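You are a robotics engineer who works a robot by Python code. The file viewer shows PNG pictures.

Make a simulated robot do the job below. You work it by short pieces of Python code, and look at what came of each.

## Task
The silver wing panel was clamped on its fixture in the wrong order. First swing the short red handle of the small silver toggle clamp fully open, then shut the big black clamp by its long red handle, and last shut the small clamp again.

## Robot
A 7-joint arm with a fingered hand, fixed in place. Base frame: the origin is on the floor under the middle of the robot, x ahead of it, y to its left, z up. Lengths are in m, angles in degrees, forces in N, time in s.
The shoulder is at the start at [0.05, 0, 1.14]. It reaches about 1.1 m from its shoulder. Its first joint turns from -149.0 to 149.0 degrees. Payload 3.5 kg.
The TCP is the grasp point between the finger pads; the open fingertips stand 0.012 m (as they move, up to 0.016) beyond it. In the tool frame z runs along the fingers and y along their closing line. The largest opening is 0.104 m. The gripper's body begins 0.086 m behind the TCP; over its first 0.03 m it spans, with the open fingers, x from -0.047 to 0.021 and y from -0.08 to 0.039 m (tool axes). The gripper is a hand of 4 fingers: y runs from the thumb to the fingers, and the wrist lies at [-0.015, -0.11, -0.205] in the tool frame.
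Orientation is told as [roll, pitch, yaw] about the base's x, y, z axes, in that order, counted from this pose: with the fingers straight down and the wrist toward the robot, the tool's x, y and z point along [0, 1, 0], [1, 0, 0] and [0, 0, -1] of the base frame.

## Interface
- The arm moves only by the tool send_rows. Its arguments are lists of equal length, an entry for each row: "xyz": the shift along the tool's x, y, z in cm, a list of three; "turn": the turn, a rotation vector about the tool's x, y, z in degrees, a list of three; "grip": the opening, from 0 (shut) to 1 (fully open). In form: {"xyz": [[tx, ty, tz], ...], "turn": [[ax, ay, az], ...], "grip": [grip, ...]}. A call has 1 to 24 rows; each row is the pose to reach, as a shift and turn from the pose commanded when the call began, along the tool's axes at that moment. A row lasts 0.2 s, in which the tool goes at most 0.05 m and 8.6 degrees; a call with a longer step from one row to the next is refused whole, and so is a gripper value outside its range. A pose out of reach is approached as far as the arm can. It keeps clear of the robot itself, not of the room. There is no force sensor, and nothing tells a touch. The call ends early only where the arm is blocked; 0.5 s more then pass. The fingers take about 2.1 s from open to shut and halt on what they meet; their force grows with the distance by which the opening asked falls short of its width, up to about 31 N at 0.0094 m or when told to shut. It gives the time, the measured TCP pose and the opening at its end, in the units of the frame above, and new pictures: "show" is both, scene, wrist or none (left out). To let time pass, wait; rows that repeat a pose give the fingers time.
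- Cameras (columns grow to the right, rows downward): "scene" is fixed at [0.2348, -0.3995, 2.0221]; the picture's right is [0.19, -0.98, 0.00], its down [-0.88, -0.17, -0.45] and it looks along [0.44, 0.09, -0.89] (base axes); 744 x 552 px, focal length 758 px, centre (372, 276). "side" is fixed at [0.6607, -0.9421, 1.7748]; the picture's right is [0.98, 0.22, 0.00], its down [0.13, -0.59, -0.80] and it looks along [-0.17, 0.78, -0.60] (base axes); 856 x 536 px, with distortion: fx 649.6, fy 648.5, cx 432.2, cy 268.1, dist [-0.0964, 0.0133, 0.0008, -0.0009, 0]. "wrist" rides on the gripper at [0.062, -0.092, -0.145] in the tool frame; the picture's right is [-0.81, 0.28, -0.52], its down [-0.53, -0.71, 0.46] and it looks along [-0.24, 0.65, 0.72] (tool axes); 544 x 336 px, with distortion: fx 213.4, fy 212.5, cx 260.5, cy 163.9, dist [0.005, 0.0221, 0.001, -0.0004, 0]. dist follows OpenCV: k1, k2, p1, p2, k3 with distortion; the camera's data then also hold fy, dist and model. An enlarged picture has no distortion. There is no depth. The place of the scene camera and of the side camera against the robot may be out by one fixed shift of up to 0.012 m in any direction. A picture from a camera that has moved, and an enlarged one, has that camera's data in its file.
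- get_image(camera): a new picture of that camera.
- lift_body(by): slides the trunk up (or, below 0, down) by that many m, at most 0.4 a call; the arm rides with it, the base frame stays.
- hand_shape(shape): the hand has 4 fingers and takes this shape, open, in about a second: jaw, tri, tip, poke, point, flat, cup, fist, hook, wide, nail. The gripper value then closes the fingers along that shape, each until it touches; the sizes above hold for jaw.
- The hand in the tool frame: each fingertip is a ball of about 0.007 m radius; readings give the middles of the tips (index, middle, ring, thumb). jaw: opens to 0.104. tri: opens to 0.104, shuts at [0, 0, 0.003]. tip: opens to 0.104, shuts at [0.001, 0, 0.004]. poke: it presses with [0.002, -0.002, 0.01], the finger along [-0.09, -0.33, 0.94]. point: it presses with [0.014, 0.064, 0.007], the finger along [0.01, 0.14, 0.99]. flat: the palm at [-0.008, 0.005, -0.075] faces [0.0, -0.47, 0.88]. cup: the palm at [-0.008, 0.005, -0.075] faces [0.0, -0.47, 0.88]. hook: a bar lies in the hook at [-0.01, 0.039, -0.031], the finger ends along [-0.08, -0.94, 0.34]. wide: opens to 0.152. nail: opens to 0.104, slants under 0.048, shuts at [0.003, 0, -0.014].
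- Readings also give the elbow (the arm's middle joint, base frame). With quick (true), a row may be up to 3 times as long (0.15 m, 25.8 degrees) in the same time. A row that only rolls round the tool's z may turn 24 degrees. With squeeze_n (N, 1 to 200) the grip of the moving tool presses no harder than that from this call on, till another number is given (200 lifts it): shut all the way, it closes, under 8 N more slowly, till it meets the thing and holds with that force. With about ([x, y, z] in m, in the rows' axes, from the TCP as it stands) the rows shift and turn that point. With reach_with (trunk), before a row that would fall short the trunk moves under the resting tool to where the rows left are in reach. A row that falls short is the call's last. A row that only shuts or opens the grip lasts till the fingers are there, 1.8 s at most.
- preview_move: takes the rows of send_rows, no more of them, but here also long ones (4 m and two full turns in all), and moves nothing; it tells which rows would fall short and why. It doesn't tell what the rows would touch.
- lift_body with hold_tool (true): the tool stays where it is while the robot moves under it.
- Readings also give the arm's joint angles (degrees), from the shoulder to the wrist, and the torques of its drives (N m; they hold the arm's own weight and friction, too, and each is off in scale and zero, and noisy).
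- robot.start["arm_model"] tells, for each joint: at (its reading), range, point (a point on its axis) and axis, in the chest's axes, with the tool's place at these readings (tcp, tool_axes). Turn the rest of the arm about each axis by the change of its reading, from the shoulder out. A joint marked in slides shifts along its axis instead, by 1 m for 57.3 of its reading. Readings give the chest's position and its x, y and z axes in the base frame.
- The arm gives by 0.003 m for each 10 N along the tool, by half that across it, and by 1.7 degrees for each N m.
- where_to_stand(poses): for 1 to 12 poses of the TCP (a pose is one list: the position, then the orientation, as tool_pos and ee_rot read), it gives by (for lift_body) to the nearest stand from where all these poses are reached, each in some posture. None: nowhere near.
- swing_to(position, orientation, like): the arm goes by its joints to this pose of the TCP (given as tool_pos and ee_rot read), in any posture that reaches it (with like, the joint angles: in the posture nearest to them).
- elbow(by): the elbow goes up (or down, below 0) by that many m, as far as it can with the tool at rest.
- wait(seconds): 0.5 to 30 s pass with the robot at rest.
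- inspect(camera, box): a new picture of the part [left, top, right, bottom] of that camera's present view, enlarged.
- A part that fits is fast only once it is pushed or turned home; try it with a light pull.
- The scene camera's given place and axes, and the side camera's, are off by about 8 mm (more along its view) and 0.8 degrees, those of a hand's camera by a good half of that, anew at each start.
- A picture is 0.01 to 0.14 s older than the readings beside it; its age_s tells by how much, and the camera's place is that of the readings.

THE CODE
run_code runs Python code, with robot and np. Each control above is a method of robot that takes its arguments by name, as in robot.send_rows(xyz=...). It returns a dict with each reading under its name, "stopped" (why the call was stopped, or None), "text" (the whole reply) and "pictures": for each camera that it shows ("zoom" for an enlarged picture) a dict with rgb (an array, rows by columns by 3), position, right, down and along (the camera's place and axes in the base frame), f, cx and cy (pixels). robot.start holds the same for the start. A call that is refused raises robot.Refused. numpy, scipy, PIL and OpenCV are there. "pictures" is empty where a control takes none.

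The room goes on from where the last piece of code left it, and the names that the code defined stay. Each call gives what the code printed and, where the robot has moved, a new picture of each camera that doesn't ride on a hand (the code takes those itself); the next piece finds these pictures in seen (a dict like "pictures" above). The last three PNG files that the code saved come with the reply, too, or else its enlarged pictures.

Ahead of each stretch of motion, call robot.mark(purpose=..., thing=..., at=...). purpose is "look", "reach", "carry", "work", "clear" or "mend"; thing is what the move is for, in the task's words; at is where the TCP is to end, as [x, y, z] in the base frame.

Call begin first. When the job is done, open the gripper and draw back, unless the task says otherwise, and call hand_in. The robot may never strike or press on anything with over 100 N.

Request:
begin()

```text
The code runs in /workdir/runs/start0.
t: 0.0
tool_pos: [0.4193, -0.4595, 1.4572]
ee_rot: [0.1, 0.0, 0.1]
grip_width: 0.1035
shape: jaw
fingertips: [[0.0057, 0.0588, 0.0028], [-0.0108, 0.0591, 0.0037], [-0.0284, 0.0599, -0.0001], [0.0006, -0.0594, 0.0017]]
joint angles: [61.2, 134.0, 11.4, 8.8, 34.2, -110.3, -42.3]
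joint torques: [-0.21, 16.69, 25.57, 17.15, 0.38, 0.54, -0.1]
elbow: [0.2789, -0.4109, 1.5926]
trunk travel left (down, up): [-0.625, 0.085]
chest position: [-0.0012, -0.0004, 1.1385]
chest axes: [[1.0, 0.0002, 0.0007], [-0.0002, 1.0, 0.0003], [-0.0007, -0.0003, 1.0]]
at 0 s; pictures: scene, side
```

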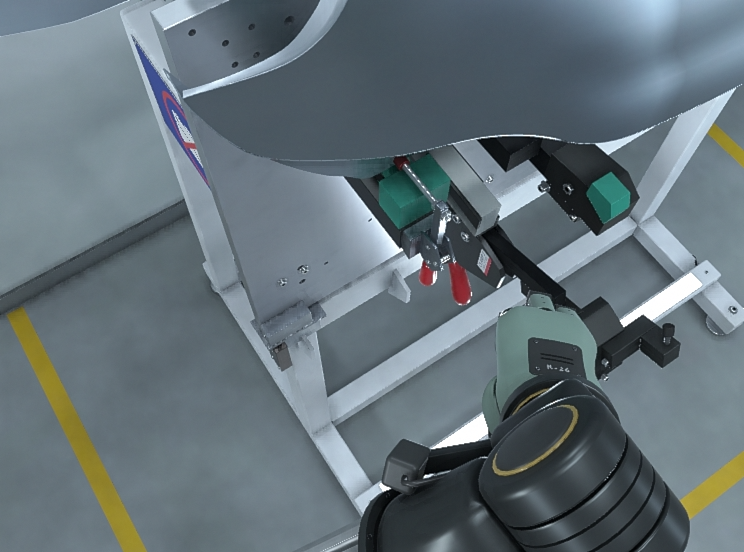

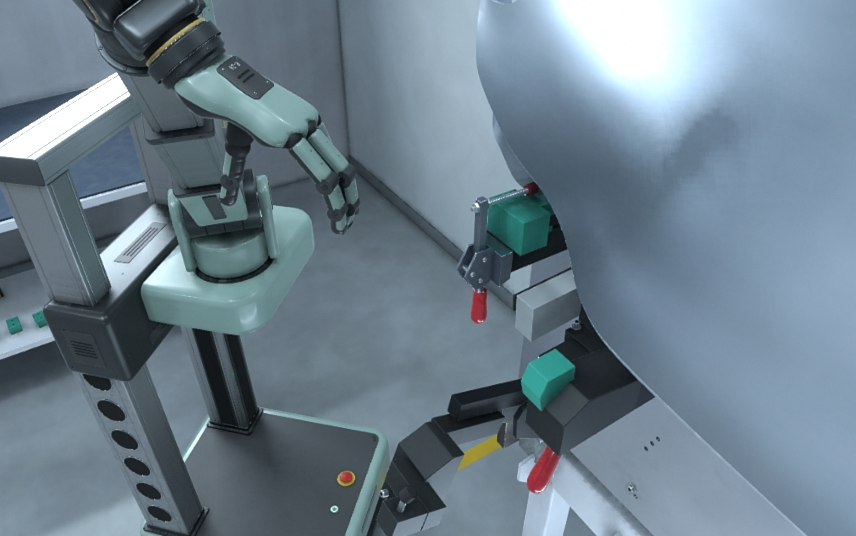

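```python
print(robot.start.keys())
print(robot.start['arm_model'])
for k,v in robot.start['pictures'].items():
    print(k,{a:b for a,b in v.items() if a!='rgb'})
r=robot.inspect(camera='scene',box=[340,130,560,330])
r=robot.inspect(camera='side',box=[420,160,620,360])
r=robot.inspect(camera='side',box=[360,320,660,536])
```

```text
dict_keys(['stopped', 'text', 't', 'tool_pos', 'ee_rot', 'grip_width', 'shape', 'fingertips', 'joint angles', 'joint torques', 'elbow', 'trunk travel left (down, up)', 'chest position', 'chest axes', 'pictures', 'arm_model'])
{'at': [61.24, 133.98, 11.35, 8.84, 34.22, -110.26, -42.26], 'range': [[-147.0, 147.0], [38.0, 138.0], [0.0, 14.0], [0.0, 14.0], [-164.0, 164.0], [-115.0, 115.0], [-172.0, 172.0]], 'point': [[0.0507, 0.0003, -0.1294], [0.0508, 0.0004, 0.0006], [0.2166, -0.3012, 0.3326], [0.277, -0.4111, 0.4536], [0.277, -0.4111, 0.4536], [0.3117, -0.4741, 0.523], [0.3507, -0.4741, 0.4711]], 'axis': [[-0.0007, -0.0003, -1.0], [-0.8766, -0.4811, 0.0008], [0.3467, -0.6306, 0.6943], [0.3467, -0.6306, 0.6943], [0.3467, -0.6306, 0.6943], [-0.5373, -0.7403, -0.404], [0.6012, -0.0002, -0.7991]], 'slides': [False, False, True, True, False, False, False], 'tcp': [0.422, -0.4592, 0.3177], 'tool_axes': [[-0.0001, 1.0, -0.0004], [1.0, 0.0001, -0.0008], [-0.0008, -0.0004, -1.0]]}
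scene {'position': array([ 0.2348, -0.3995,  2.0221]), 'right': array([ 0.1922, -0.9814,  0.    ]), 'down': array([-0.8781, -0.172 , -0.4465]), 'along': array([ 0.4382,  0.0858, -0.8948]), 'f': 758.3, 'cx': 372.0, 'cy': 276.0, 'age_s': 0.111}
wrist {'position': array([ 0.3291, -0.3976,  1.6029]), 'right': array([ 0.2756, -0.81  ,  0.5176]), 'down': array([-0.7122, -0.5337, -0.456 ]), 'along': array([ 0.6456, -0.243 , -0.7241]), 'f': 213.4, 'cx': 260.5, 'cy': 163.9, 'fy': 212.5, 'dist': array([ 0.005 ,  0.0221,  0.001 , -0.0004,  0.    ]), 'model': 'radial', 'age_s': 0.038}
side {'position': array([ 0.6607, -0.9421,  1.7748]), 'right': array([0.9764, 0.216 , 0.    ]), 'down': array([ 0.1298, -0.5867, -0.7993]), 'along': array([-0.1726,  0.7805, -0.6009]), 'f': 649.6, 'cx': 432.2, 'cy': 268.1, 'fy': 648.5, 'dist': array([-0.0964,  0.0133,  0.0008, -0.0009,  0.    ]), 'model': 'radial', 'age_s': 0.049}
at 0 s; pictures: 002_zoom.png, 003_zoom.png, 004_zoom.png
```

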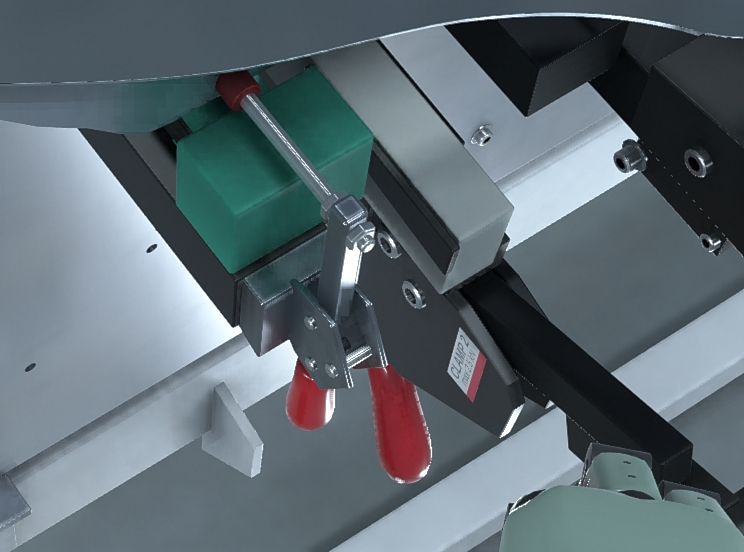

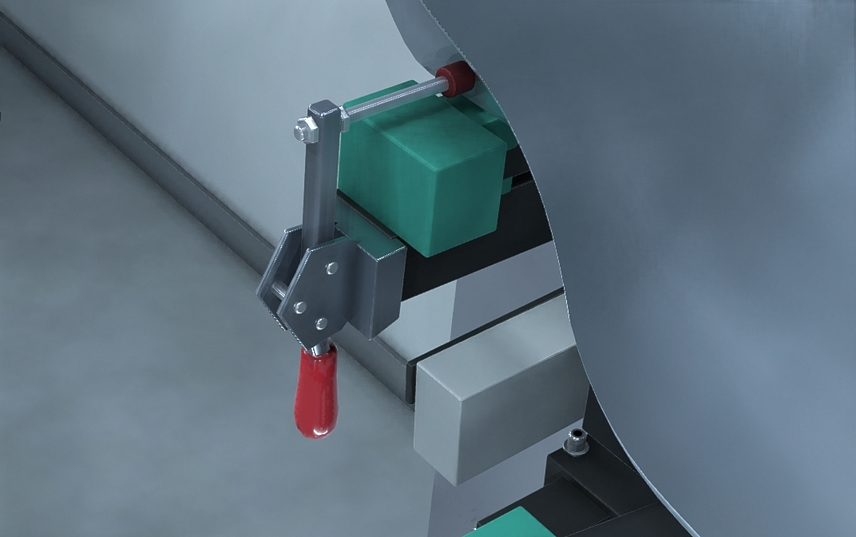

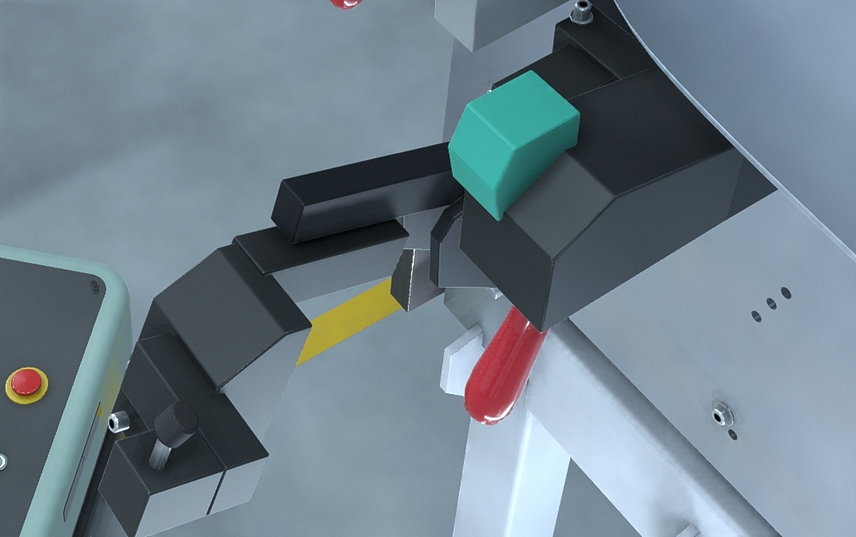

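```python
from PIL import Image
import cv2
r=robot.get_image(camera='wrist')
w=r['pictures']['wrist']
Image.fromarray(w['rgb']).resize((1088,672),Image.LANCZOS).save('w0.png')
z1=robot.inspect(camera='scene',box=[390,190,514,314])['pictures']['zoom']
Image.fromarray(z1['rgb']).save('z1.png')
z2=robot.inspect(camera='side',box=[420,235,563,335])['pictures']['zoom']
Image.fromarray(z2['rgb']).save('z2.png')
for z in (z1,z2): print({a:b for a,b in z.items() if a!='rgb'}, z['rgb'].shape)
```

```text
{'position': array([ 0.2348, -0.3995,  2.0221]), 'right': array([ 0.1922, -0.9814,  0.    ]), 'down': array([-0.8781, -0.172 , -0.4465]), 'along': array([ 0.4382,  0.0858, -0.8948]), 'f': 3375.7, 'cx': 15.9, 'cy': 382.8, 'age_s': 0.111} (552, 744, 3)
{'position': array([ 0.6607, -0.9421,  1.7748]), 'right': array([0.9764, 0.216 , 0.    ]), 'down': array([ 0.1298, -0.5867, -0.7993]), 'along': array([-0.1726,  0.7805, -0.6009]), 'f': 3462.9, 'cx': 109.8, 'cy': 177.7, 'age_s': 0.049} (537, 856, 3)
at 0 s; pictures: w0.png, z1.png, z2.png
```

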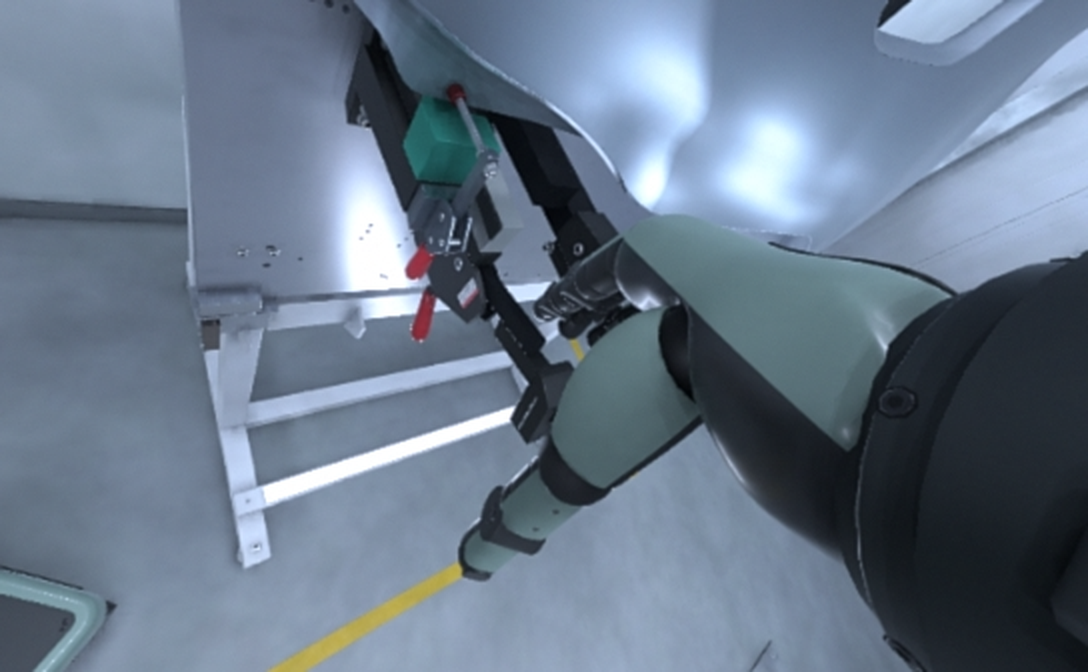

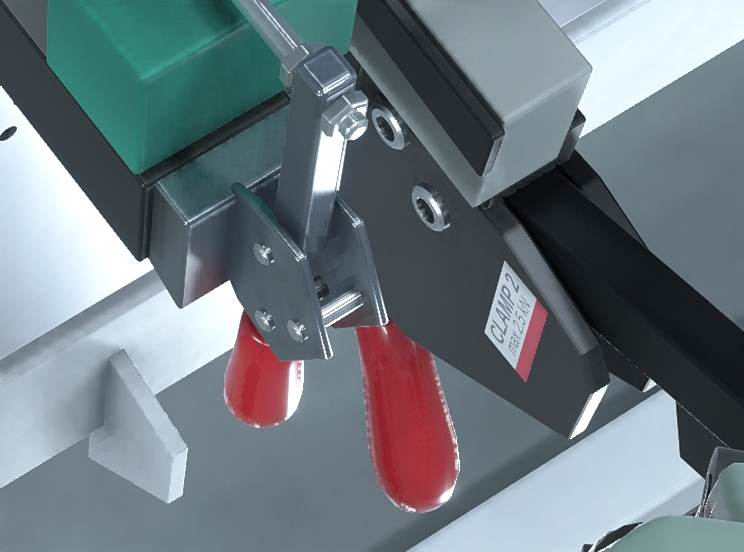

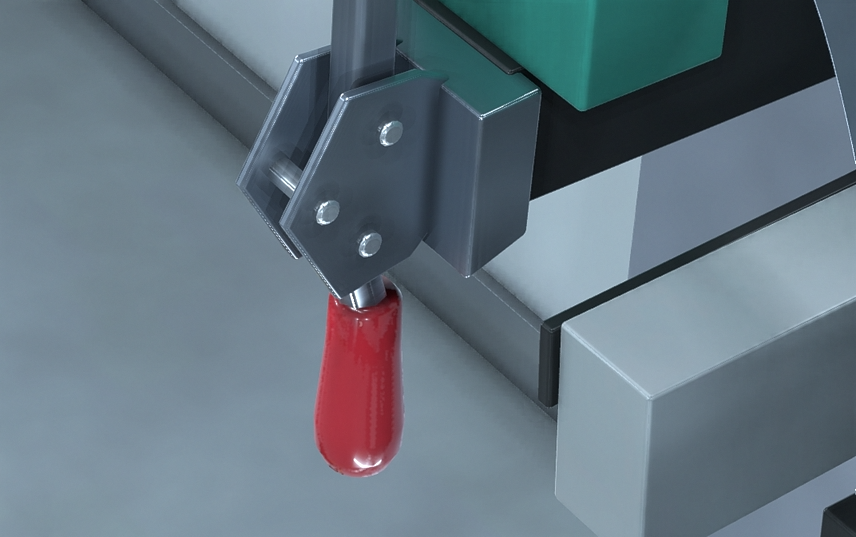

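```python
def ray(c,u,v):
    f=c['f']; fy=c.get('fy',f)
    if 'dist' in c and c['dist'] is not None:
        K=np.array([[f,0,c['cx']],[0,fy,c['cy']],[0,0,1.]])
        x,y=cv2.undistortPoints(np.array([[[u,v]]],float),K,np.array(c['dist'],float))[0,0]
    else:
        x,y=(u-c['cx'])/f,(v-c['cy'])/fy
    d=x*np.array(c['right'])+y*np.array(c['down'])+np.array(c['along'])
    return np.array(c['position']),d/np.linalg.norm(d)
def proj(c,P):
    P=np.atleast_2d(P).astype(float)-np.array(c['position'])
    Q=np.stack([P@c['right'],P@c['down'],P@c['along']],1)
    f=c['f']; fy=c.get('fy',f)
    K=np.array([[f,0,c['cx']],[0,fy,c['cy']],[0,0,1.]])
    d=np.array(c['dist'],float) if 'dist' in c else np.zeros(5)
    return cv2.projectPoints(Q,np.zeros(3),np.zeros(3),K,d)[0][:,0]
def tri(*obs):
    A=np.zeros((3,3));b=np.zeros(3);R=[]
    for c,u,v in obs:
        o,d=ray(c,u,v);M=np.eye(3)-np.outer(d,d);A+=M;b+=M@o;R.append((o,M))
    P=np.linalg.solve(A,b)
    return P,[round(float(np.linalg.norm(M@(P-o))),4) for o,M in R]
np.set_printoptions(precision=4,suppress=True)
S0=robot.start['pictures']
za=robot.inspect(camera='scene',box=[340,130,560,330])['pictures']['zoom']
zb=robot.inspect(camera='side',box=[420,160,620,360])['pictures']['zoom']
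zc=robot.inspect(camera='side',box=[360,320,660,536])['pictures']['zoom']
print('bar top',tri((za,346,209),(zb,321,107)))
print('nut end',tri((za,367,243),(zb,301,132)))
print('rubber',tri((za,238,89),(zb,456,79)))
print('small handle ball',tri((z1,263,389),(z2,359,436)))
print('green top near-left corner',tri((za,234,212),(zb,345,105)))
print('green top near-right corner',tri((za,373,138),(zb,437,170)))
print('grey top near right',tri((za,513,207),(zb,461,400)))
print('grey top near left',tri((za,460,243),(zb,416,362)))
print('big handle ball',tri((za,403,456),(zc,490,399)))
print('green2',tri((S0['scene'],609,196),(S0['side'],548,373)))
print('stop pin',tri((z1,340,305),(z2,287,180)))
```

```text
bar top (array([ 0.5916, -0.3925,  1.4478]), [0.0042, 0.0042])
nut end (array([ 0.5853, -0.4008,  1.4408]), [0.0036, 0.0036])
rubber (array([ 0.637 , -0.3491,  1.4404]), [0.0031, 0.0031])
small handle ball (array([ 0.5966, -0.3905,  1.2941]), [0.0045, 0.0045])
green top near-left corner (array([ 0.5961, -0.3558,  1.4279]), [0.004, 0.004])
green top near-right corner (array([ 0.6354, -0.3962,  1.4277]), [0.0027, 0.0027])
grey top near right (array([ 0.6562, -0.4511,  1.3659]), [0.0038, 0.0038])
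grey top near left (array([ 0.6373, -0.4338,  1.3664]), [0.0034, 0.0034])
big handle ball (array([ 0.6903, -0.4377,  1.0706]), [0.0052, 0.0052])
green2 (array([ 0.6758, -0.553 ,  1.3846]), [0.0031, 0.0031])
stop pin (array([ 0.5816, -0.4049,  1.37  ]), [0.0047, 0.0047])
at 0 s; pictures: 008_zoom.png, 009_zoom.png, 010_zoom.png
```

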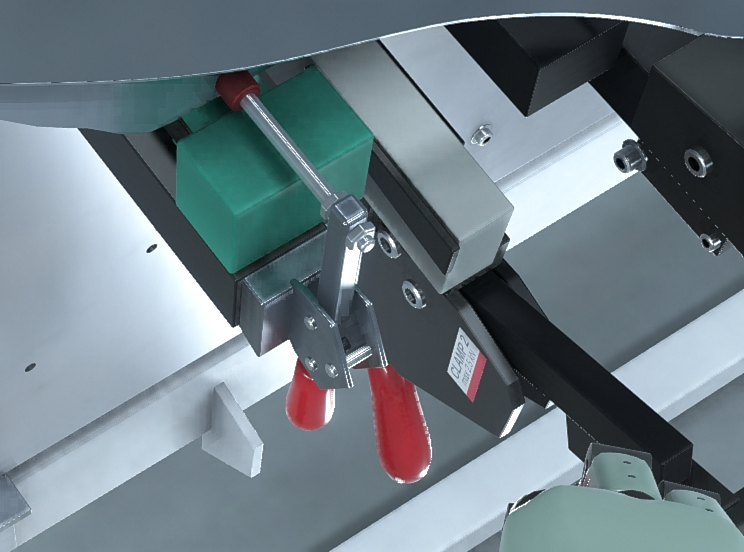

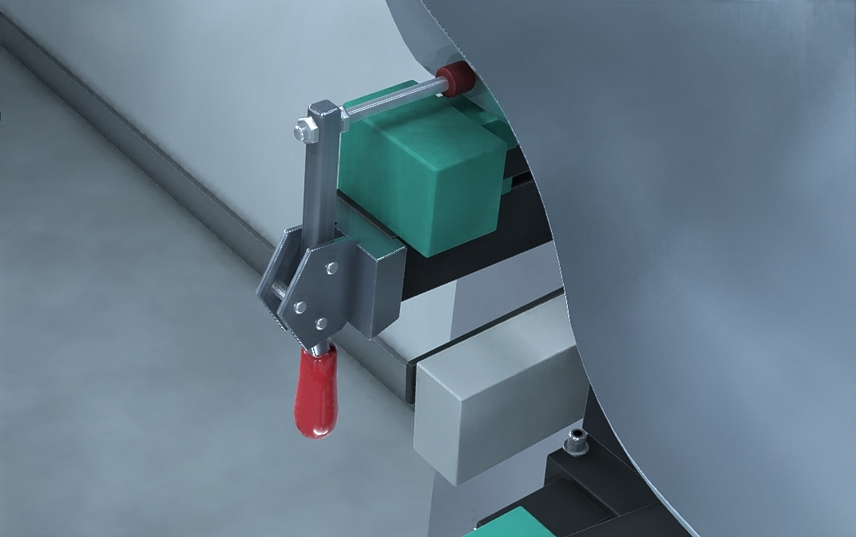

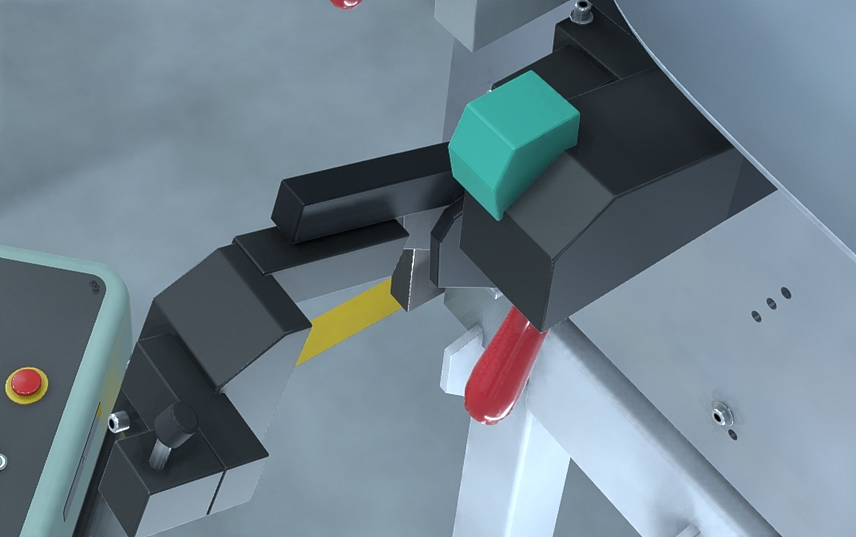

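```python
zd=robot.inspect(camera='side',box=[460,380,603,500])['pictures']['zoom']
ze=robot.inspect(camera='scene',box=[460,200,700,400])['pictures']['zoom']
zf=robot.inspect(camera='wrist',box=[180,80,300,230])['pictures']['zoom']
```

```text
at 0 s; pictures: 011_zoom.png, 012_zoom.png, 013_zoom.png
```

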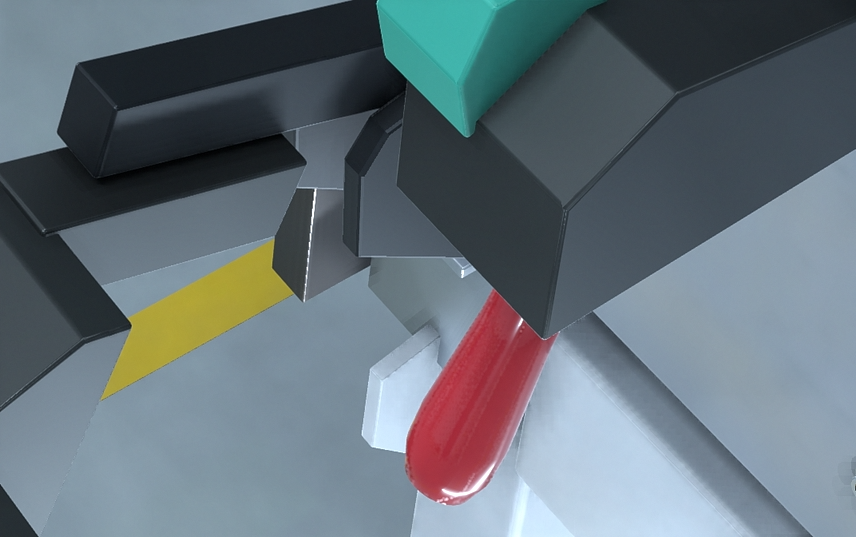

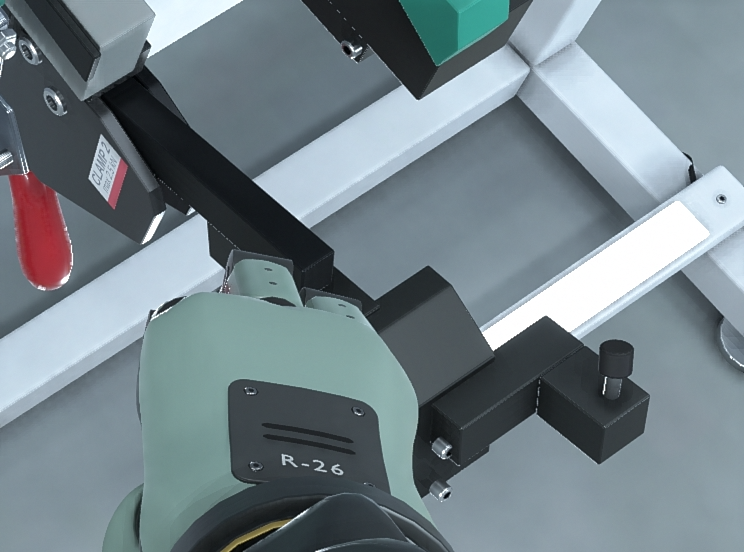

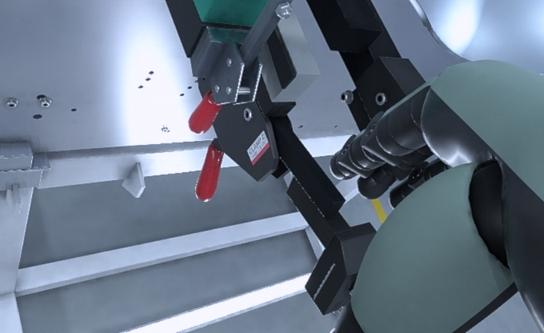

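```python
from scipy.spatial.transform import Rotation as Rot
R0=np.array([[0,1,0],[1,0,0],[0,0,-1.]]).T
def Rm(rpy): return Rot.from_euler('xyz',rpy,degrees=True).as_matrix()@R0
def rpy(R): return Rot.from_matrix(R@R0.T).as_euler('xyz',degrees=True)
st=robot.start
Rt=Rm(st['ee_rot']);pt=np.array(st['tool_pos'])
tips=pt+np.array(st['fingertips'])@Rt.T
print(tips)
zg=robot.inspect(camera='side',box=[200,110,400,250])['pictures']['zoom']
im=zg['rgb'].copy()
for p in proj(zg,tips): cv2.circle(im,(int(p[0]),int(p[1])),4,(255,0,0),-1)
Image.fromarray(im).save('a.png')
print(proj(zg,tips))
zh=robot.inspect(camera='scene',box=[470,260,620,400])['pictures']['zoom']
im=zh['rgb'].copy()
for p in proj(zh,tips): cv2.circle(im,(int(p[0]),int(p[1])),4,(255,0,0),-1)
Image.fromarray(im).save('b.png')
im=cv2.resize(w['rgb'],None,fx=2,fy=2,interpolation=cv2.INTER_CUBIC)
for p in proj(w,np.vstack([tips,[[0.5916, -0.3925,  1.4478],[0.637 , -0.3491,  1.4404],[0.5966, -0.3905,  1.2941],[0.6903, -0.4377,  1.0706]]])): cv2.circle(im,(int(p[0]*2+.5),int(p[1]*2+.5)),3,(255,255,0),-1)
Image.fromarray(im).save('c.png')
```

```text
[[ 0.4781 -0.4537  1.4544]
 [ 0.4784 -0.4702  1.4535]
 [ 0.4792 -0.4878  1.4573]
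 [ 0.3599 -0.459   1.4555]]
[[638.267  386.7435]
 [618.8404 425.1642]
 [597.4686 451.4773]
 [188.6268 340.8554]]
at 0 s; pictures: a.png, b.png, c.png
```

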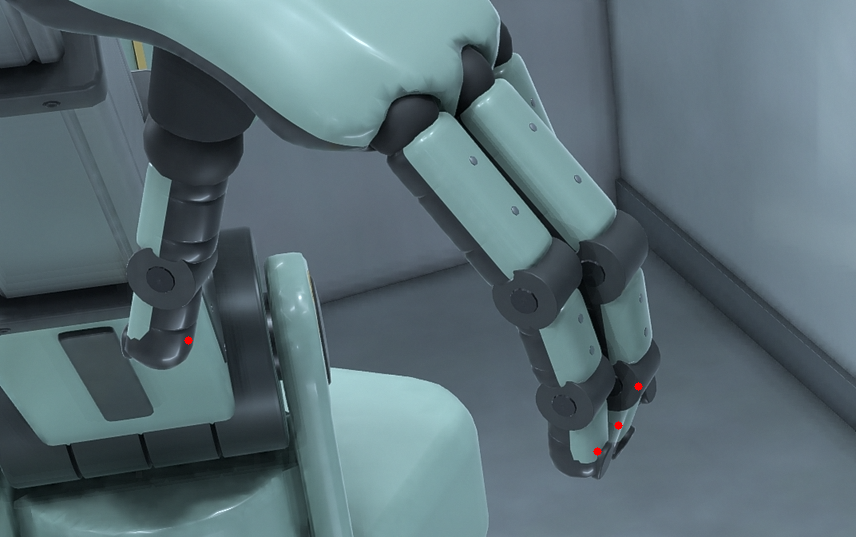

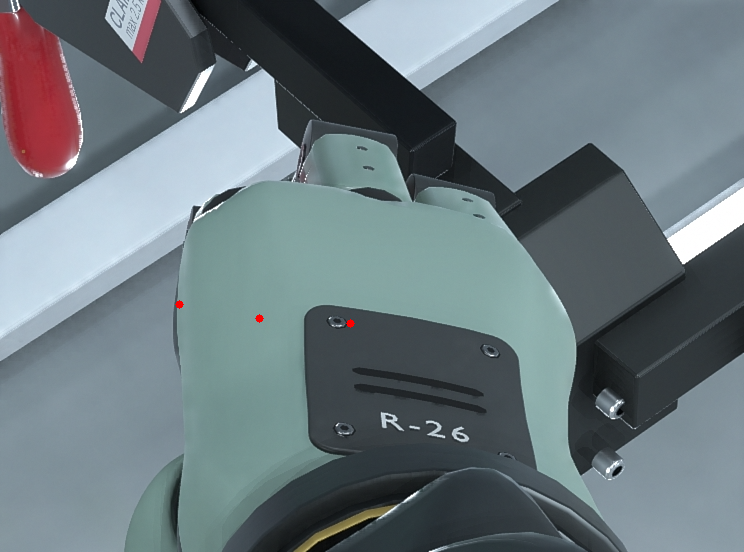

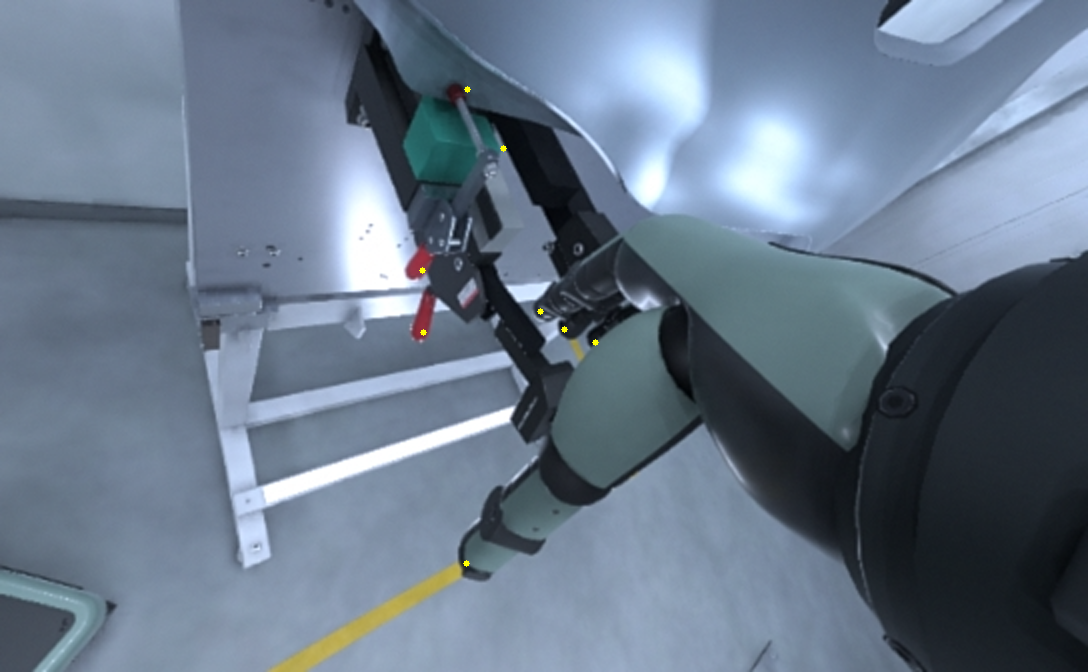

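```python
def zoom(cam,box,name=None):
    z=robot.inspect(camera=cam,box=box)['pictures']['zoom']; z['cam']=cam
    if name: Image.fromarray(z['rgb']).save(name)
    return z
def gam(z,g=0.6):
    return (255*(z['rgb']/255.)**g).astype(np.uint8)
zi=zoom('scene',[440,190,564,314]); Image.fromarray(gam(zi)).save('a.png')
zj=zoom('side',[365,400,508,536]); Image.fromarray(gam(zj)).save('b.png')
zk=zoom('scene',[570,280,694,390]); Image.fromarray(gam(zk)).save('c.png')
```

```text
at 0 s; pictures: a.png, b.png, c.png
```

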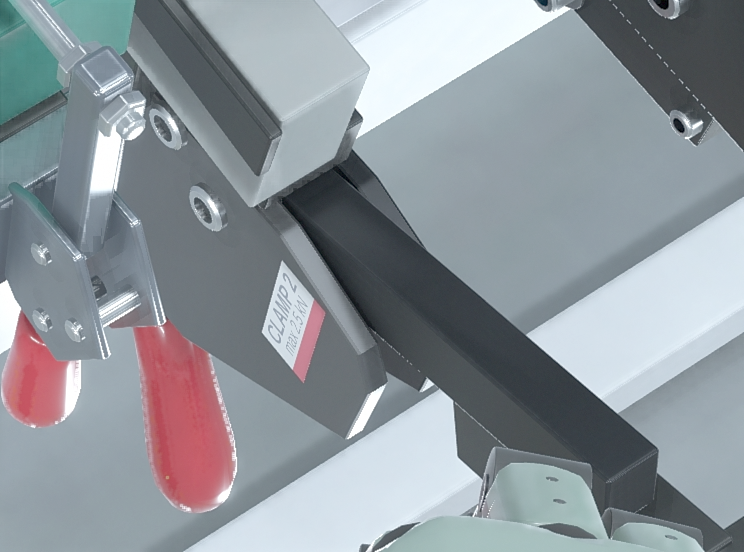

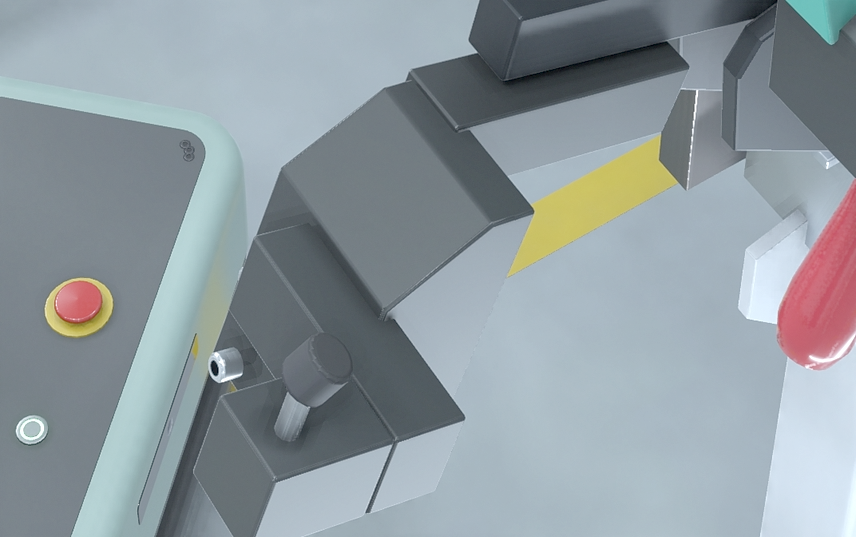

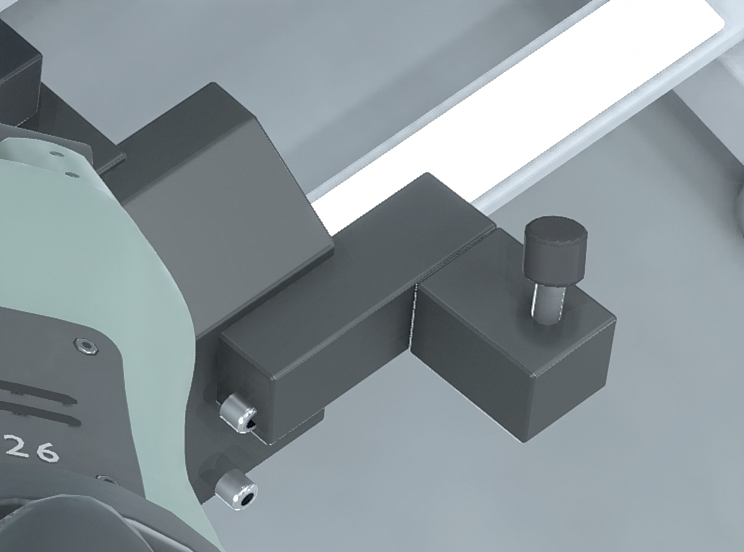

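```python
zl=zoom('wrist',[190,35,270,135]); Image.fromarray(cv2.resize(gam(zl,.8),None,fx=2,fy=2,interpolation=cv2.INTER_CUBIC)).save('a.png')
zm=zoom('wrist',[195,110,285,190]); Image.fromarray(cv2.resize(gam(zm,.7),None,fx=2,fy=2,interpolation=cv2.INTER_CUBIC)).save('b.png')
zn=zoom('side',[490,280,660,450]); Image.fromarray(gam(zn)).save('c.png')
```

```text
at 0 s; pictures: a.png, b.png, c.png
```

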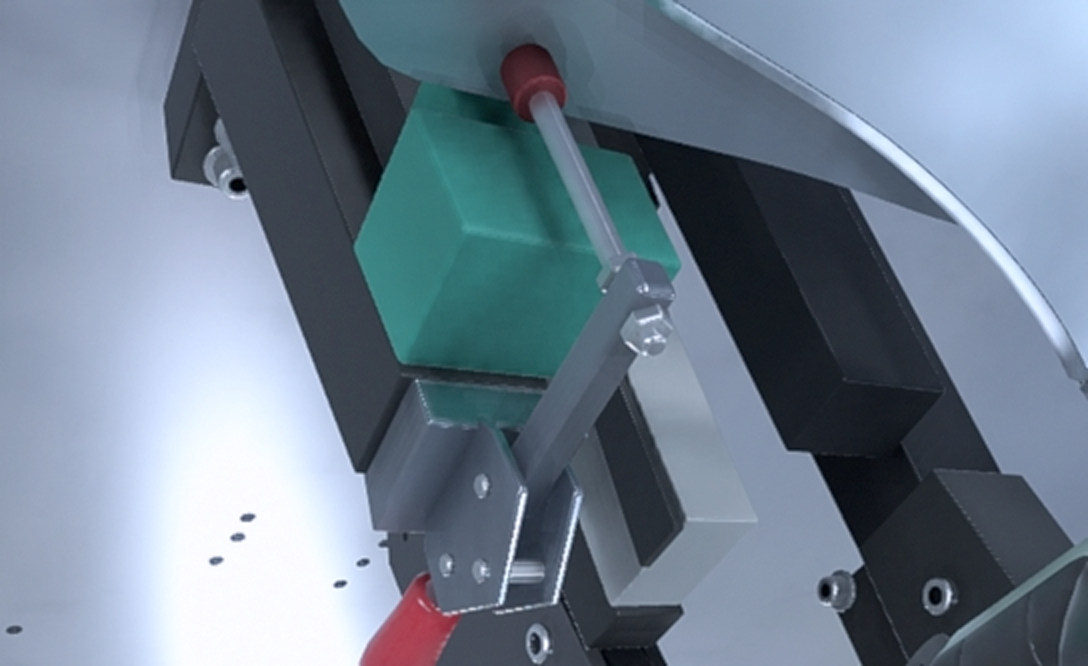

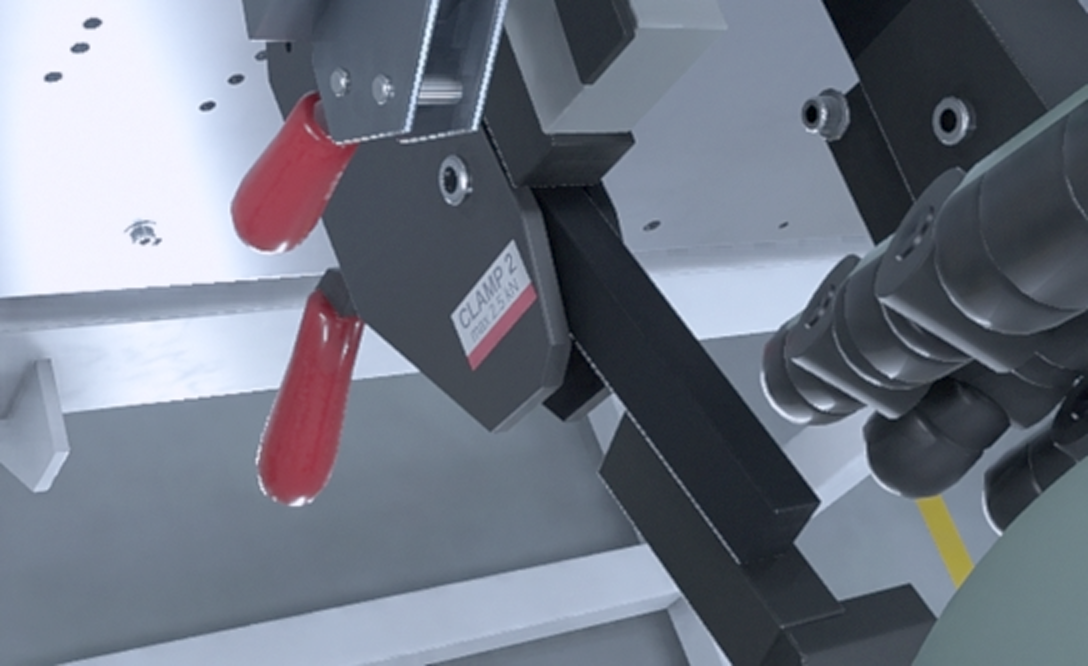

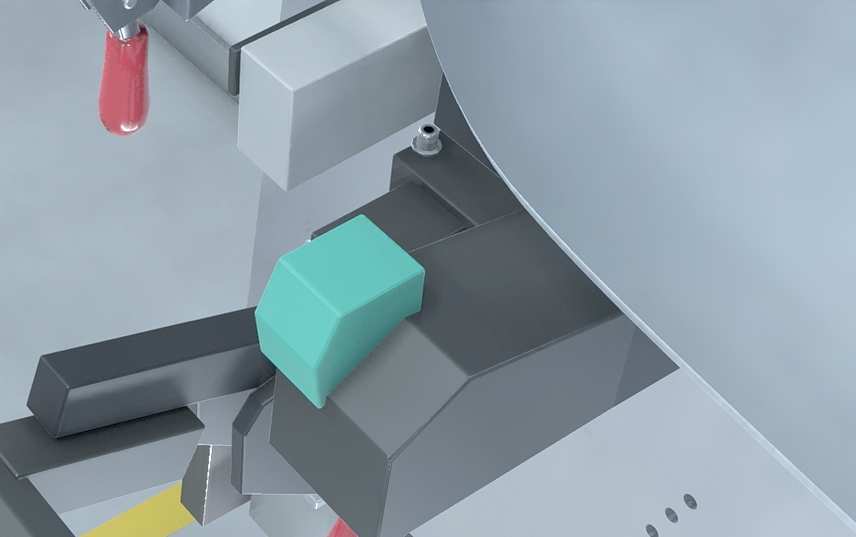

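```python
from scipy.optimize import least_squares
for z,c in [(z1,'scene'),(z2,'side'),(za,'scene'),(zb,'side'),(zc,'side'),(zd,'side'),(ze,'scene'),(zf,'wrist'),(zg,'side'),(zh,'scene')]: z['cam']=c
w['cam']='wrist'
def h(z,u,v): return (z,u/2-.25,v/2-.25)
OBS={
'bartop':[(z1,323,68),(zb,321,107),h(zl,655,280)],
'nut':[(z1,354,126),(zb,301,132),h(zl,655,343)],
'g_nl':[(za,234,212),h(zl,465,230)],
'g_nr':[(za,373,138),(zb,437,170),h(zl,681,265)],
'grey_nr':[(z1,591,68),(z2,651,400),h(zl,757,520)],
'grey_nl':[(z2,562,324),h(zl,686,520),(z1,506,124)],
'grey_br':[(z1,557,157),(zn,288,190),h(zl,680,605)],
'arm_r':[(zi,657,450),(zd,116,110),h(zm,820,503)],
'arm_l':[(zi,607,481),(zd,79,64),h(zm,775,513)],
'b1':[(zk,213,82),(zj,533,211)],
'b2':[(zk,254,116),(zj,491,226)],
'b3':[(zk,334,248),(zj,384,313)],
'b4':[(zk,428,172),(zj,465,418)],
'b5':[(zk,617,319),(zj,275,482)],
'b6':[(zk,531,375),(zj,223,397)],
'pad':[(zk,556,232),(zj,329,355)],
'sball':[(z1,263,389),(z2,359,436),h(zm,272,213)],
'bball':[(z1,414,466),(zd,452,460),h(zm,294,468)],
'pinA_L':[(z1,262,254),h(zl,481,486)],
'pinH_L':[(z1,263,321),h(zl,446,565)],
'pinS_L':[(z1,295,332),h(zl,480,571)],
'bolt2':[(z1,428,208),h(zm,452,181)],
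'tipL_low':[(zi,347,438),(zd,273,267),h(zm,494,432)],
'tipL_lowin':[(zi,363,428),(zd,304,301)],
}
KNOWN=[(tips[3],(zg,168,345)),(tips[2],(zg,574,452)),(tips[0],h(zm,803,378)),(tips[1],h(zm,912,448))]
def corr(c,x):
    i={'scene':0,'side':6,'wrist':12}[c['cam']]
    B=np.stack([c['right'],c['down'],c['along']],1)
    B=Rot.from_matrix(B).as_matrix()
    d=dict(c); B2=B@Rot.from_rotvec(x[i+3:i+6]).as_matrix()
    d['position']=np.array(c['position'])+B@x[i:i+3]
    d['right'],d['down'],d['along']=B2.T
    return d
def bundle():
    names=list(OBS); P0=np.array([tri(*OBS[n])[0] for n in names])
    sig=np.array([.009]*3+[.010]*3+[.009]*3+[.010]*3+[.003]*3+[.006]*3)
    def res(x):
        out=list(x[:18]/sig)
        for k,n in enumerate(names):
            P=x[18+3*k:21+3*k]
            for c,u,v in OBS[n]:
                s=(0.0006 if c['cam']!='wrist' else 0.0015)*c['f']
                out+=list((proj(corr(c,x),P)[0]-[u,v])/s)
        for P,(c,u,v) in KNOWN:
            s=0.0012/np.linalg.norm(P-c['position'])*c['f']
            out+=list((proj(corr(c,x),P)[0]-[u,v])/s)
        return np.array(out)
    s=least_squares(res,np.r_[np.zeros(18),P0.ravel()],loss='soft_l1',x_scale=.01)
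    return s.x[:18],dict(zip(names,s.x[18:].reshape(-1,3))),s
X,PT,s=bundle()
print(X.reshape(6,3),s.cost)
for n in PT: print(n,PT[n],[np.round(proj(corr(c,X),PT[n])[0]-[u,v],1).tolist() for c,u,v in OBS[n]])
for P,(c,u,v) in KNOWN: print(proj(corr(c,X),P)[0]-[u,v])
```

```text
[[-0.0065  0.0025 -0.0041]
 [-0.0075 -0.002  -0.0054]
 [ 0.0016  0.0031  0.0112]
 [ 0.0074  0.002  -0.0015]
 [-0.0019 -0.0001 -0.0096]
 [-0.0022 -0.0006 -0.0001]] 76.7804191042172
bartop [ 0.5895 -0.3856  1.4418] [[4.4, 6.6], [1.0, -0.5], [-0.9, -0.5]]
nut [ 0.5832 -0.3928  1.4342] [[0.3, 0.5], [0.0, 0.1], [-0.1, -0.4]]
g_nl [ 0.5953 -0.3472  1.4199] [[0.5, -0.0], [-0.4, -0.2]]
g_nr [ 0.6337 -0.3881  1.4216] [[-0.5, -2.6], [-0.8, 0.4], [0.2, 0.3]]
grey_nr [ 0.6541 -0.4435  1.3595] [[-0.3, 0.0], [0.4, -0.4], [0.2, 0.6]]
grey_nl [ 0.6356 -0.4259  1.3598] [[-1.2, 0.8], [0.9, 0.2], [-2.1, -1.7]]
grey_br [ 0.6558 -0.4417  1.3159] [[-0.6, -1.9], [-1.5, 0.9], [0.2, -0.9]]
arm_r [ 0.5997 -0.5278  1.3015] [[-0.3, 0.4], [0.3, -0.1], [0.3, 0.2]]
arm_l [ 0.5892 -0.5169  1.3018] [[-0.1, 0.1], [-0.5, 0.3], [0.0, -1.0]]
b1 [ 0.6106 -0.5681  1.2825] [[0.1, 0.3], [0.1, -0.1]]
b2 [ 0.6022 -0.5766  1.2856] [[0.6, 2.4], [0.9, -0.4]]
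b3 [ 0.5811 -0.5976  1.2746] [[-0.5, -1.6], [-0.6, 0.3]]
b4 [ 0.6044 -0.6176  1.2709] [[-0.1, -0.3], [-0.1, 0.0]]
b5 [ 0.5703 -0.6521  1.2882] [[-0.4, -0.9], [-0.4, 0.2]]
b6 [ 0.5541 -0.6351  1.2883] [[-0.1, -0.3], [-0.1, 0.0]]
pad [ 0.5776 -0.6328  1.3077] [[0.2, 0.5], [0.2, -0.1]]
sball [ 0.5937 -0.3819  1.2875] [[-1.1, -0.4], [-0.2, 0.1], [0.7, 0.4]]
bball [ 0.6868 -0.4294  1.0651] [[0.3, -0.8], [-0.8, 0.4], [-0.5, -0.9]]
pinA_L [ 0.5835 -0.3777  1.3736] [[-0.6, -0.1], [0.3, 0.2]]
pinH_L [ 0.5805 -0.3802  1.3481] [[-0.3, -0.0], [0.2, 0.1]]
pinS_L [ 0.5726 -0.3879  1.3609] [[0.1, 0.0], [-0.0, -0.0]]
bolt2 [ 0.6761 -0.4152  1.2444] [[-0.5, -0.1], [0.3, 0.3]]
tipL_low [ 0.6446 -0.4681  1.1884] [[10.2, 1.5], [46.9, -1.7], [-3.8, 9.9]]
tipL_lowin [ 0.6422 -0.4717  1.1783] [[0.7, 37.3], [1.8, -0.7]]
[-3.6648 -4.4364]
[5.4628 0.6538]
[1.0346 1.0584]
[-4.936   1.0623]
at 0 s; pictures: none, as the robot has not moved
```

```python
del OBS['tipL_low'],OBS['tipL_lowin']
X,PT,s=bundle()
print(X.reshape(6,3),s.cost)
for a,b in [('g_nl','g_nr'),('grey_nl','grey_nr'),('b6','b5'),('b1','b2'),('b2','b3'),('arm_l','arm_r')]:
    d=PT[b]-PT[a];print(a,b,d,np.degrees(np.arctan2(d[1],d[0])))
yaw=np.radians(44.0)
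U=np.array([np.cos(yaw),np.sin(yaw),0]);V=np.array([np.sin(yaw),-np.cos(yaw),0]);Z=np.array([0,0,1.])
O=PT['bartop']*[1,1,0]
def F(P): P=np.array(P)-O; return np.array([P@U,P@V,P@Z])
def W(u,v,z): return O+u*U+v*V+z*Z
for n in PT: print(n,PT[n],F(PT[n]))
def onplane(c,uu,vv,v0):
    o,d=ray(corr(c,X),uu,vv); t=(v0-(o-O)@V)/(d@V); return F(o+t*d)
for n,p in dict(A=(391,132),H=(369,243),S=(326,212)).items(): print(n,onplane(z2,*p,0.0105))
for n,p in dict(c1=(343,95),c2=(282,222),c3=(338,296),c4=(425,238),c5=(443,82)).items(): print(n,onplane(z2,*p,0.009))
for n,p in dict(top=(365,295),end=(359,476)).items(): print(n,onplane(z2,*p,0.0))
```

```text
[[-0.0055  0.003  -0.0047]
 [-0.0067 -0.0033 -0.0043]
 [ 0.0025  0.0023  0.0107]
 [ 0.0058  0.0008 -0.    ]
 [-0.002   0.     -0.0093]
 [-0.0018 -0.0002  0.0001]] 16.922365284193834
g_nl g_nr [ 0.0384 -0.0409  0.0017] -46.829780237351244
grey_nl grey_nr [ 0.0185 -0.0176 -0.0003] -43.66569863427964
b6 b5 [ 0.0161 -0.017  -0.0001] -46.501628163660776
b1 b2 [-0.0083 -0.0085  0.0031] -134.4822253119763
b2 b3 [-0.0211 -0.021  -0.011 ] -135.21197210589872
arm_l arm_r [ 0.0104 -0.0108 -0.0003] -46.06438284026814
bartop [ 0.5898 -0.3858  1.4416] [0.     0.     1.4416]
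nut [ 0.5834 -0.393   1.434 ] [-0.0096  0.0008  1.434 ]
g_nl [ 0.5956 -0.3474  1.4196] [ 0.0309 -0.0235  1.4196]
g_nr [ 0.634  -0.3883  1.4213] [0.0301 0.0325 1.4213]
grey_nr [ 0.6543 -0.4437  1.3592] [0.0062 0.0865 1.3592]
grey_nl [ 0.6358 -0.4261  1.3595] [0.0051 0.061  1.3595]
grey_br [ 0.6561 -0.4419  1.3155] [0.0087 0.0864 1.3155]
arm_r [ 0.5998 -0.5279  1.3013] [-0.0916  0.1092  1.3013]
arm_l [ 0.5893 -0.5171  1.3015] [-0.0915  0.0942  1.3015]
b1 [ 0.6106 -0.5682  1.2821] [-0.1118  0.1457  1.2821]
b2 [ 0.6023 -0.5767  1.2852] [-0.1237  0.1461  1.2852]
b3 [ 0.5811 -0.5977  1.2742] [-0.1535  0.1465  1.2742]
b4 [ 0.6044 -0.6177  1.2705] [-0.1506  0.177   1.2705]
b5 [ 0.5702 -0.6522  1.2878] [-0.1992  0.1781  1.2878]
b6 [ 0.5541 -0.6352  1.2879] [-0.199   0.1547  1.2879]
pad [ 0.5776 -0.6329  1.3074] [-0.1804  0.1694  1.3074]
sball [ 0.5939 -0.382   1.2872] [0.0056 0.0002 1.2872]
bball [ 0.6869 -0.4295  1.0641] [0.0395 0.099  1.0641]
pinA_L [ 0.5838 -0.3778  1.3733] [ 0.0012 -0.0099  1.3733]
pinH_L [ 0.5807 -0.3803  1.348 ] [-0.0027 -0.0102  1.348 ]
pinS_L [ 0.5728 -0.3881  1.3608] [-0.0138 -0.0101  1.3608]
bolt2 [ 0.6763 -0.4152  1.2443] [0.0418 0.0813 1.2443]
A [0.0012 0.0105 1.3742]
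H [-0.0026  0.0105  1.3486]
S [-0.0134  0.0105  1.3606]
c1 [-0.0096  0.009   1.3861]
c2 [-0.0227  0.009   1.3609]
c3 [-0.0084  0.009   1.3366]
c4 [0.0125 0.009  1.3428]
c5 [0.0143 0.009  1.3803]
top [0.0051 0.     1.3252]
end [0.0062 0.     1.2754]
at 0 s; pictures: none, as the robot has not moved
```

```python
def tric(*obs):
    P,e=tri(*[(corr(c,X),u,v) for c,u,v in obs]); return F(P),e
for k in S0: S0[k]['cam']=k
print('plate outline (scene)')
for p in [(347,438),(373,390),(360,355),(270,222),(165,322),(163,127),(206,208)]: print(p,onplane(zi,*p,0.083))
print('plate outline (wrist)')
for p in [(494,432),(540,390),(552,345),(520,195),(365,322),(335,265),(325,205),(268,80),(270,45),(452,181)]: print(p,onplane(*h(zm,*p),0.083))
print('big handle', onplane(*h(zm,335,305),0.1),onplane(*h(zm,294,468),0.1),onplane(*h(zm,343,280),0.1), onplane(zd,524,318,0.1),onplane(zd,452,460,0.1),onplane(zd,462,268,0.1))
print('arm top edge',onplane(zi,283,199,0.094),onplane(zi,607,481,0.094))
print('hole',tric((za,151,248),h(zm,207,105)))
print('bolt on plate',tric((S0['scene'],304,269),(w,137,125.5)),tric((S0['scene'],283,282),(w,121.5,126)))
print('corner plate',tric((S0['scene'],262,325),(w,99,145)))
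print('lug',tric((za,257,476),h(zm,40,491)))
print('green2',tric((S0['scene'],609,196),(S0['side'],548,373)))
# panel edge
zp=zoom('scene',[170,60,744,200]); zq=zoom('side',[440,0,856,536])
```

```text
plate outline (scene)
(347, 438) [-0.0247  0.083   1.2185]
(373, 390) [-0.0275  0.083   1.2523]
(360, 355) [-0.0201  0.083   1.2598]
(270, 222) [0.0202 0.083  1.268 ]
(165, 322) [0.049  0.083  1.1646]
(163, 127) [0.0647 0.083  1.252 ]
(206, 208) [0.0431 0.083  1.2406]
plate outline (wrist)
(494, 432) [-0.0244  0.083   1.2176]
(540, 390) [-0.0261  0.083   1.2453]
(552, 345) [-0.0192  0.083   1.2577]
(520, 195) [0.0209 0.083  1.2687]
(365, 322) [0.0383 0.083  1.1719]
(335, 265) [0.0626 0.083  1.1663]
(325, 205) [0.0809 0.083  1.1728]
(268, 80) [0.1347 0.083  1.1653]
(270, 45) [0.1423 0.083  1.1739]
(452, 181) [0.0435 0.083  1.2419]
big handle [0.0689 0.1    1.129 ] [0.0395 0.1    1.0635] [0.0725 0.1    1.1393] [0.0575 0.1    1.1177] [0.0382 0.1    1.0662] [0.0301 0.1    1.1576]
arm top edge [0.0275 0.094  1.2584] [-0.0916  0.094   1.3019]
hole (array([0.1375, 0.0384, 1.1739]), [0.0246, 0.0246])
bolt on plate (array([ 0.2078, -0.0597,  1.0331]), [0.0004, 0.0004]) (array([ 0.2063, -0.0963,  1.0326]), [0.0, 0.0])
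corner plate (array([ 0.2012, -0.147 ,  0.9457]), [0.0001, 0.0001])
lug (array([0.176 , 0.1156, 0.7619]), [0.0004, 0.0004])
green2 (array([-0.0512,  0.1742,  1.379 ]), [0.0002, 0.0002])
at 0 s; pictures: 022_zoom.png, 023_zoom.png
```

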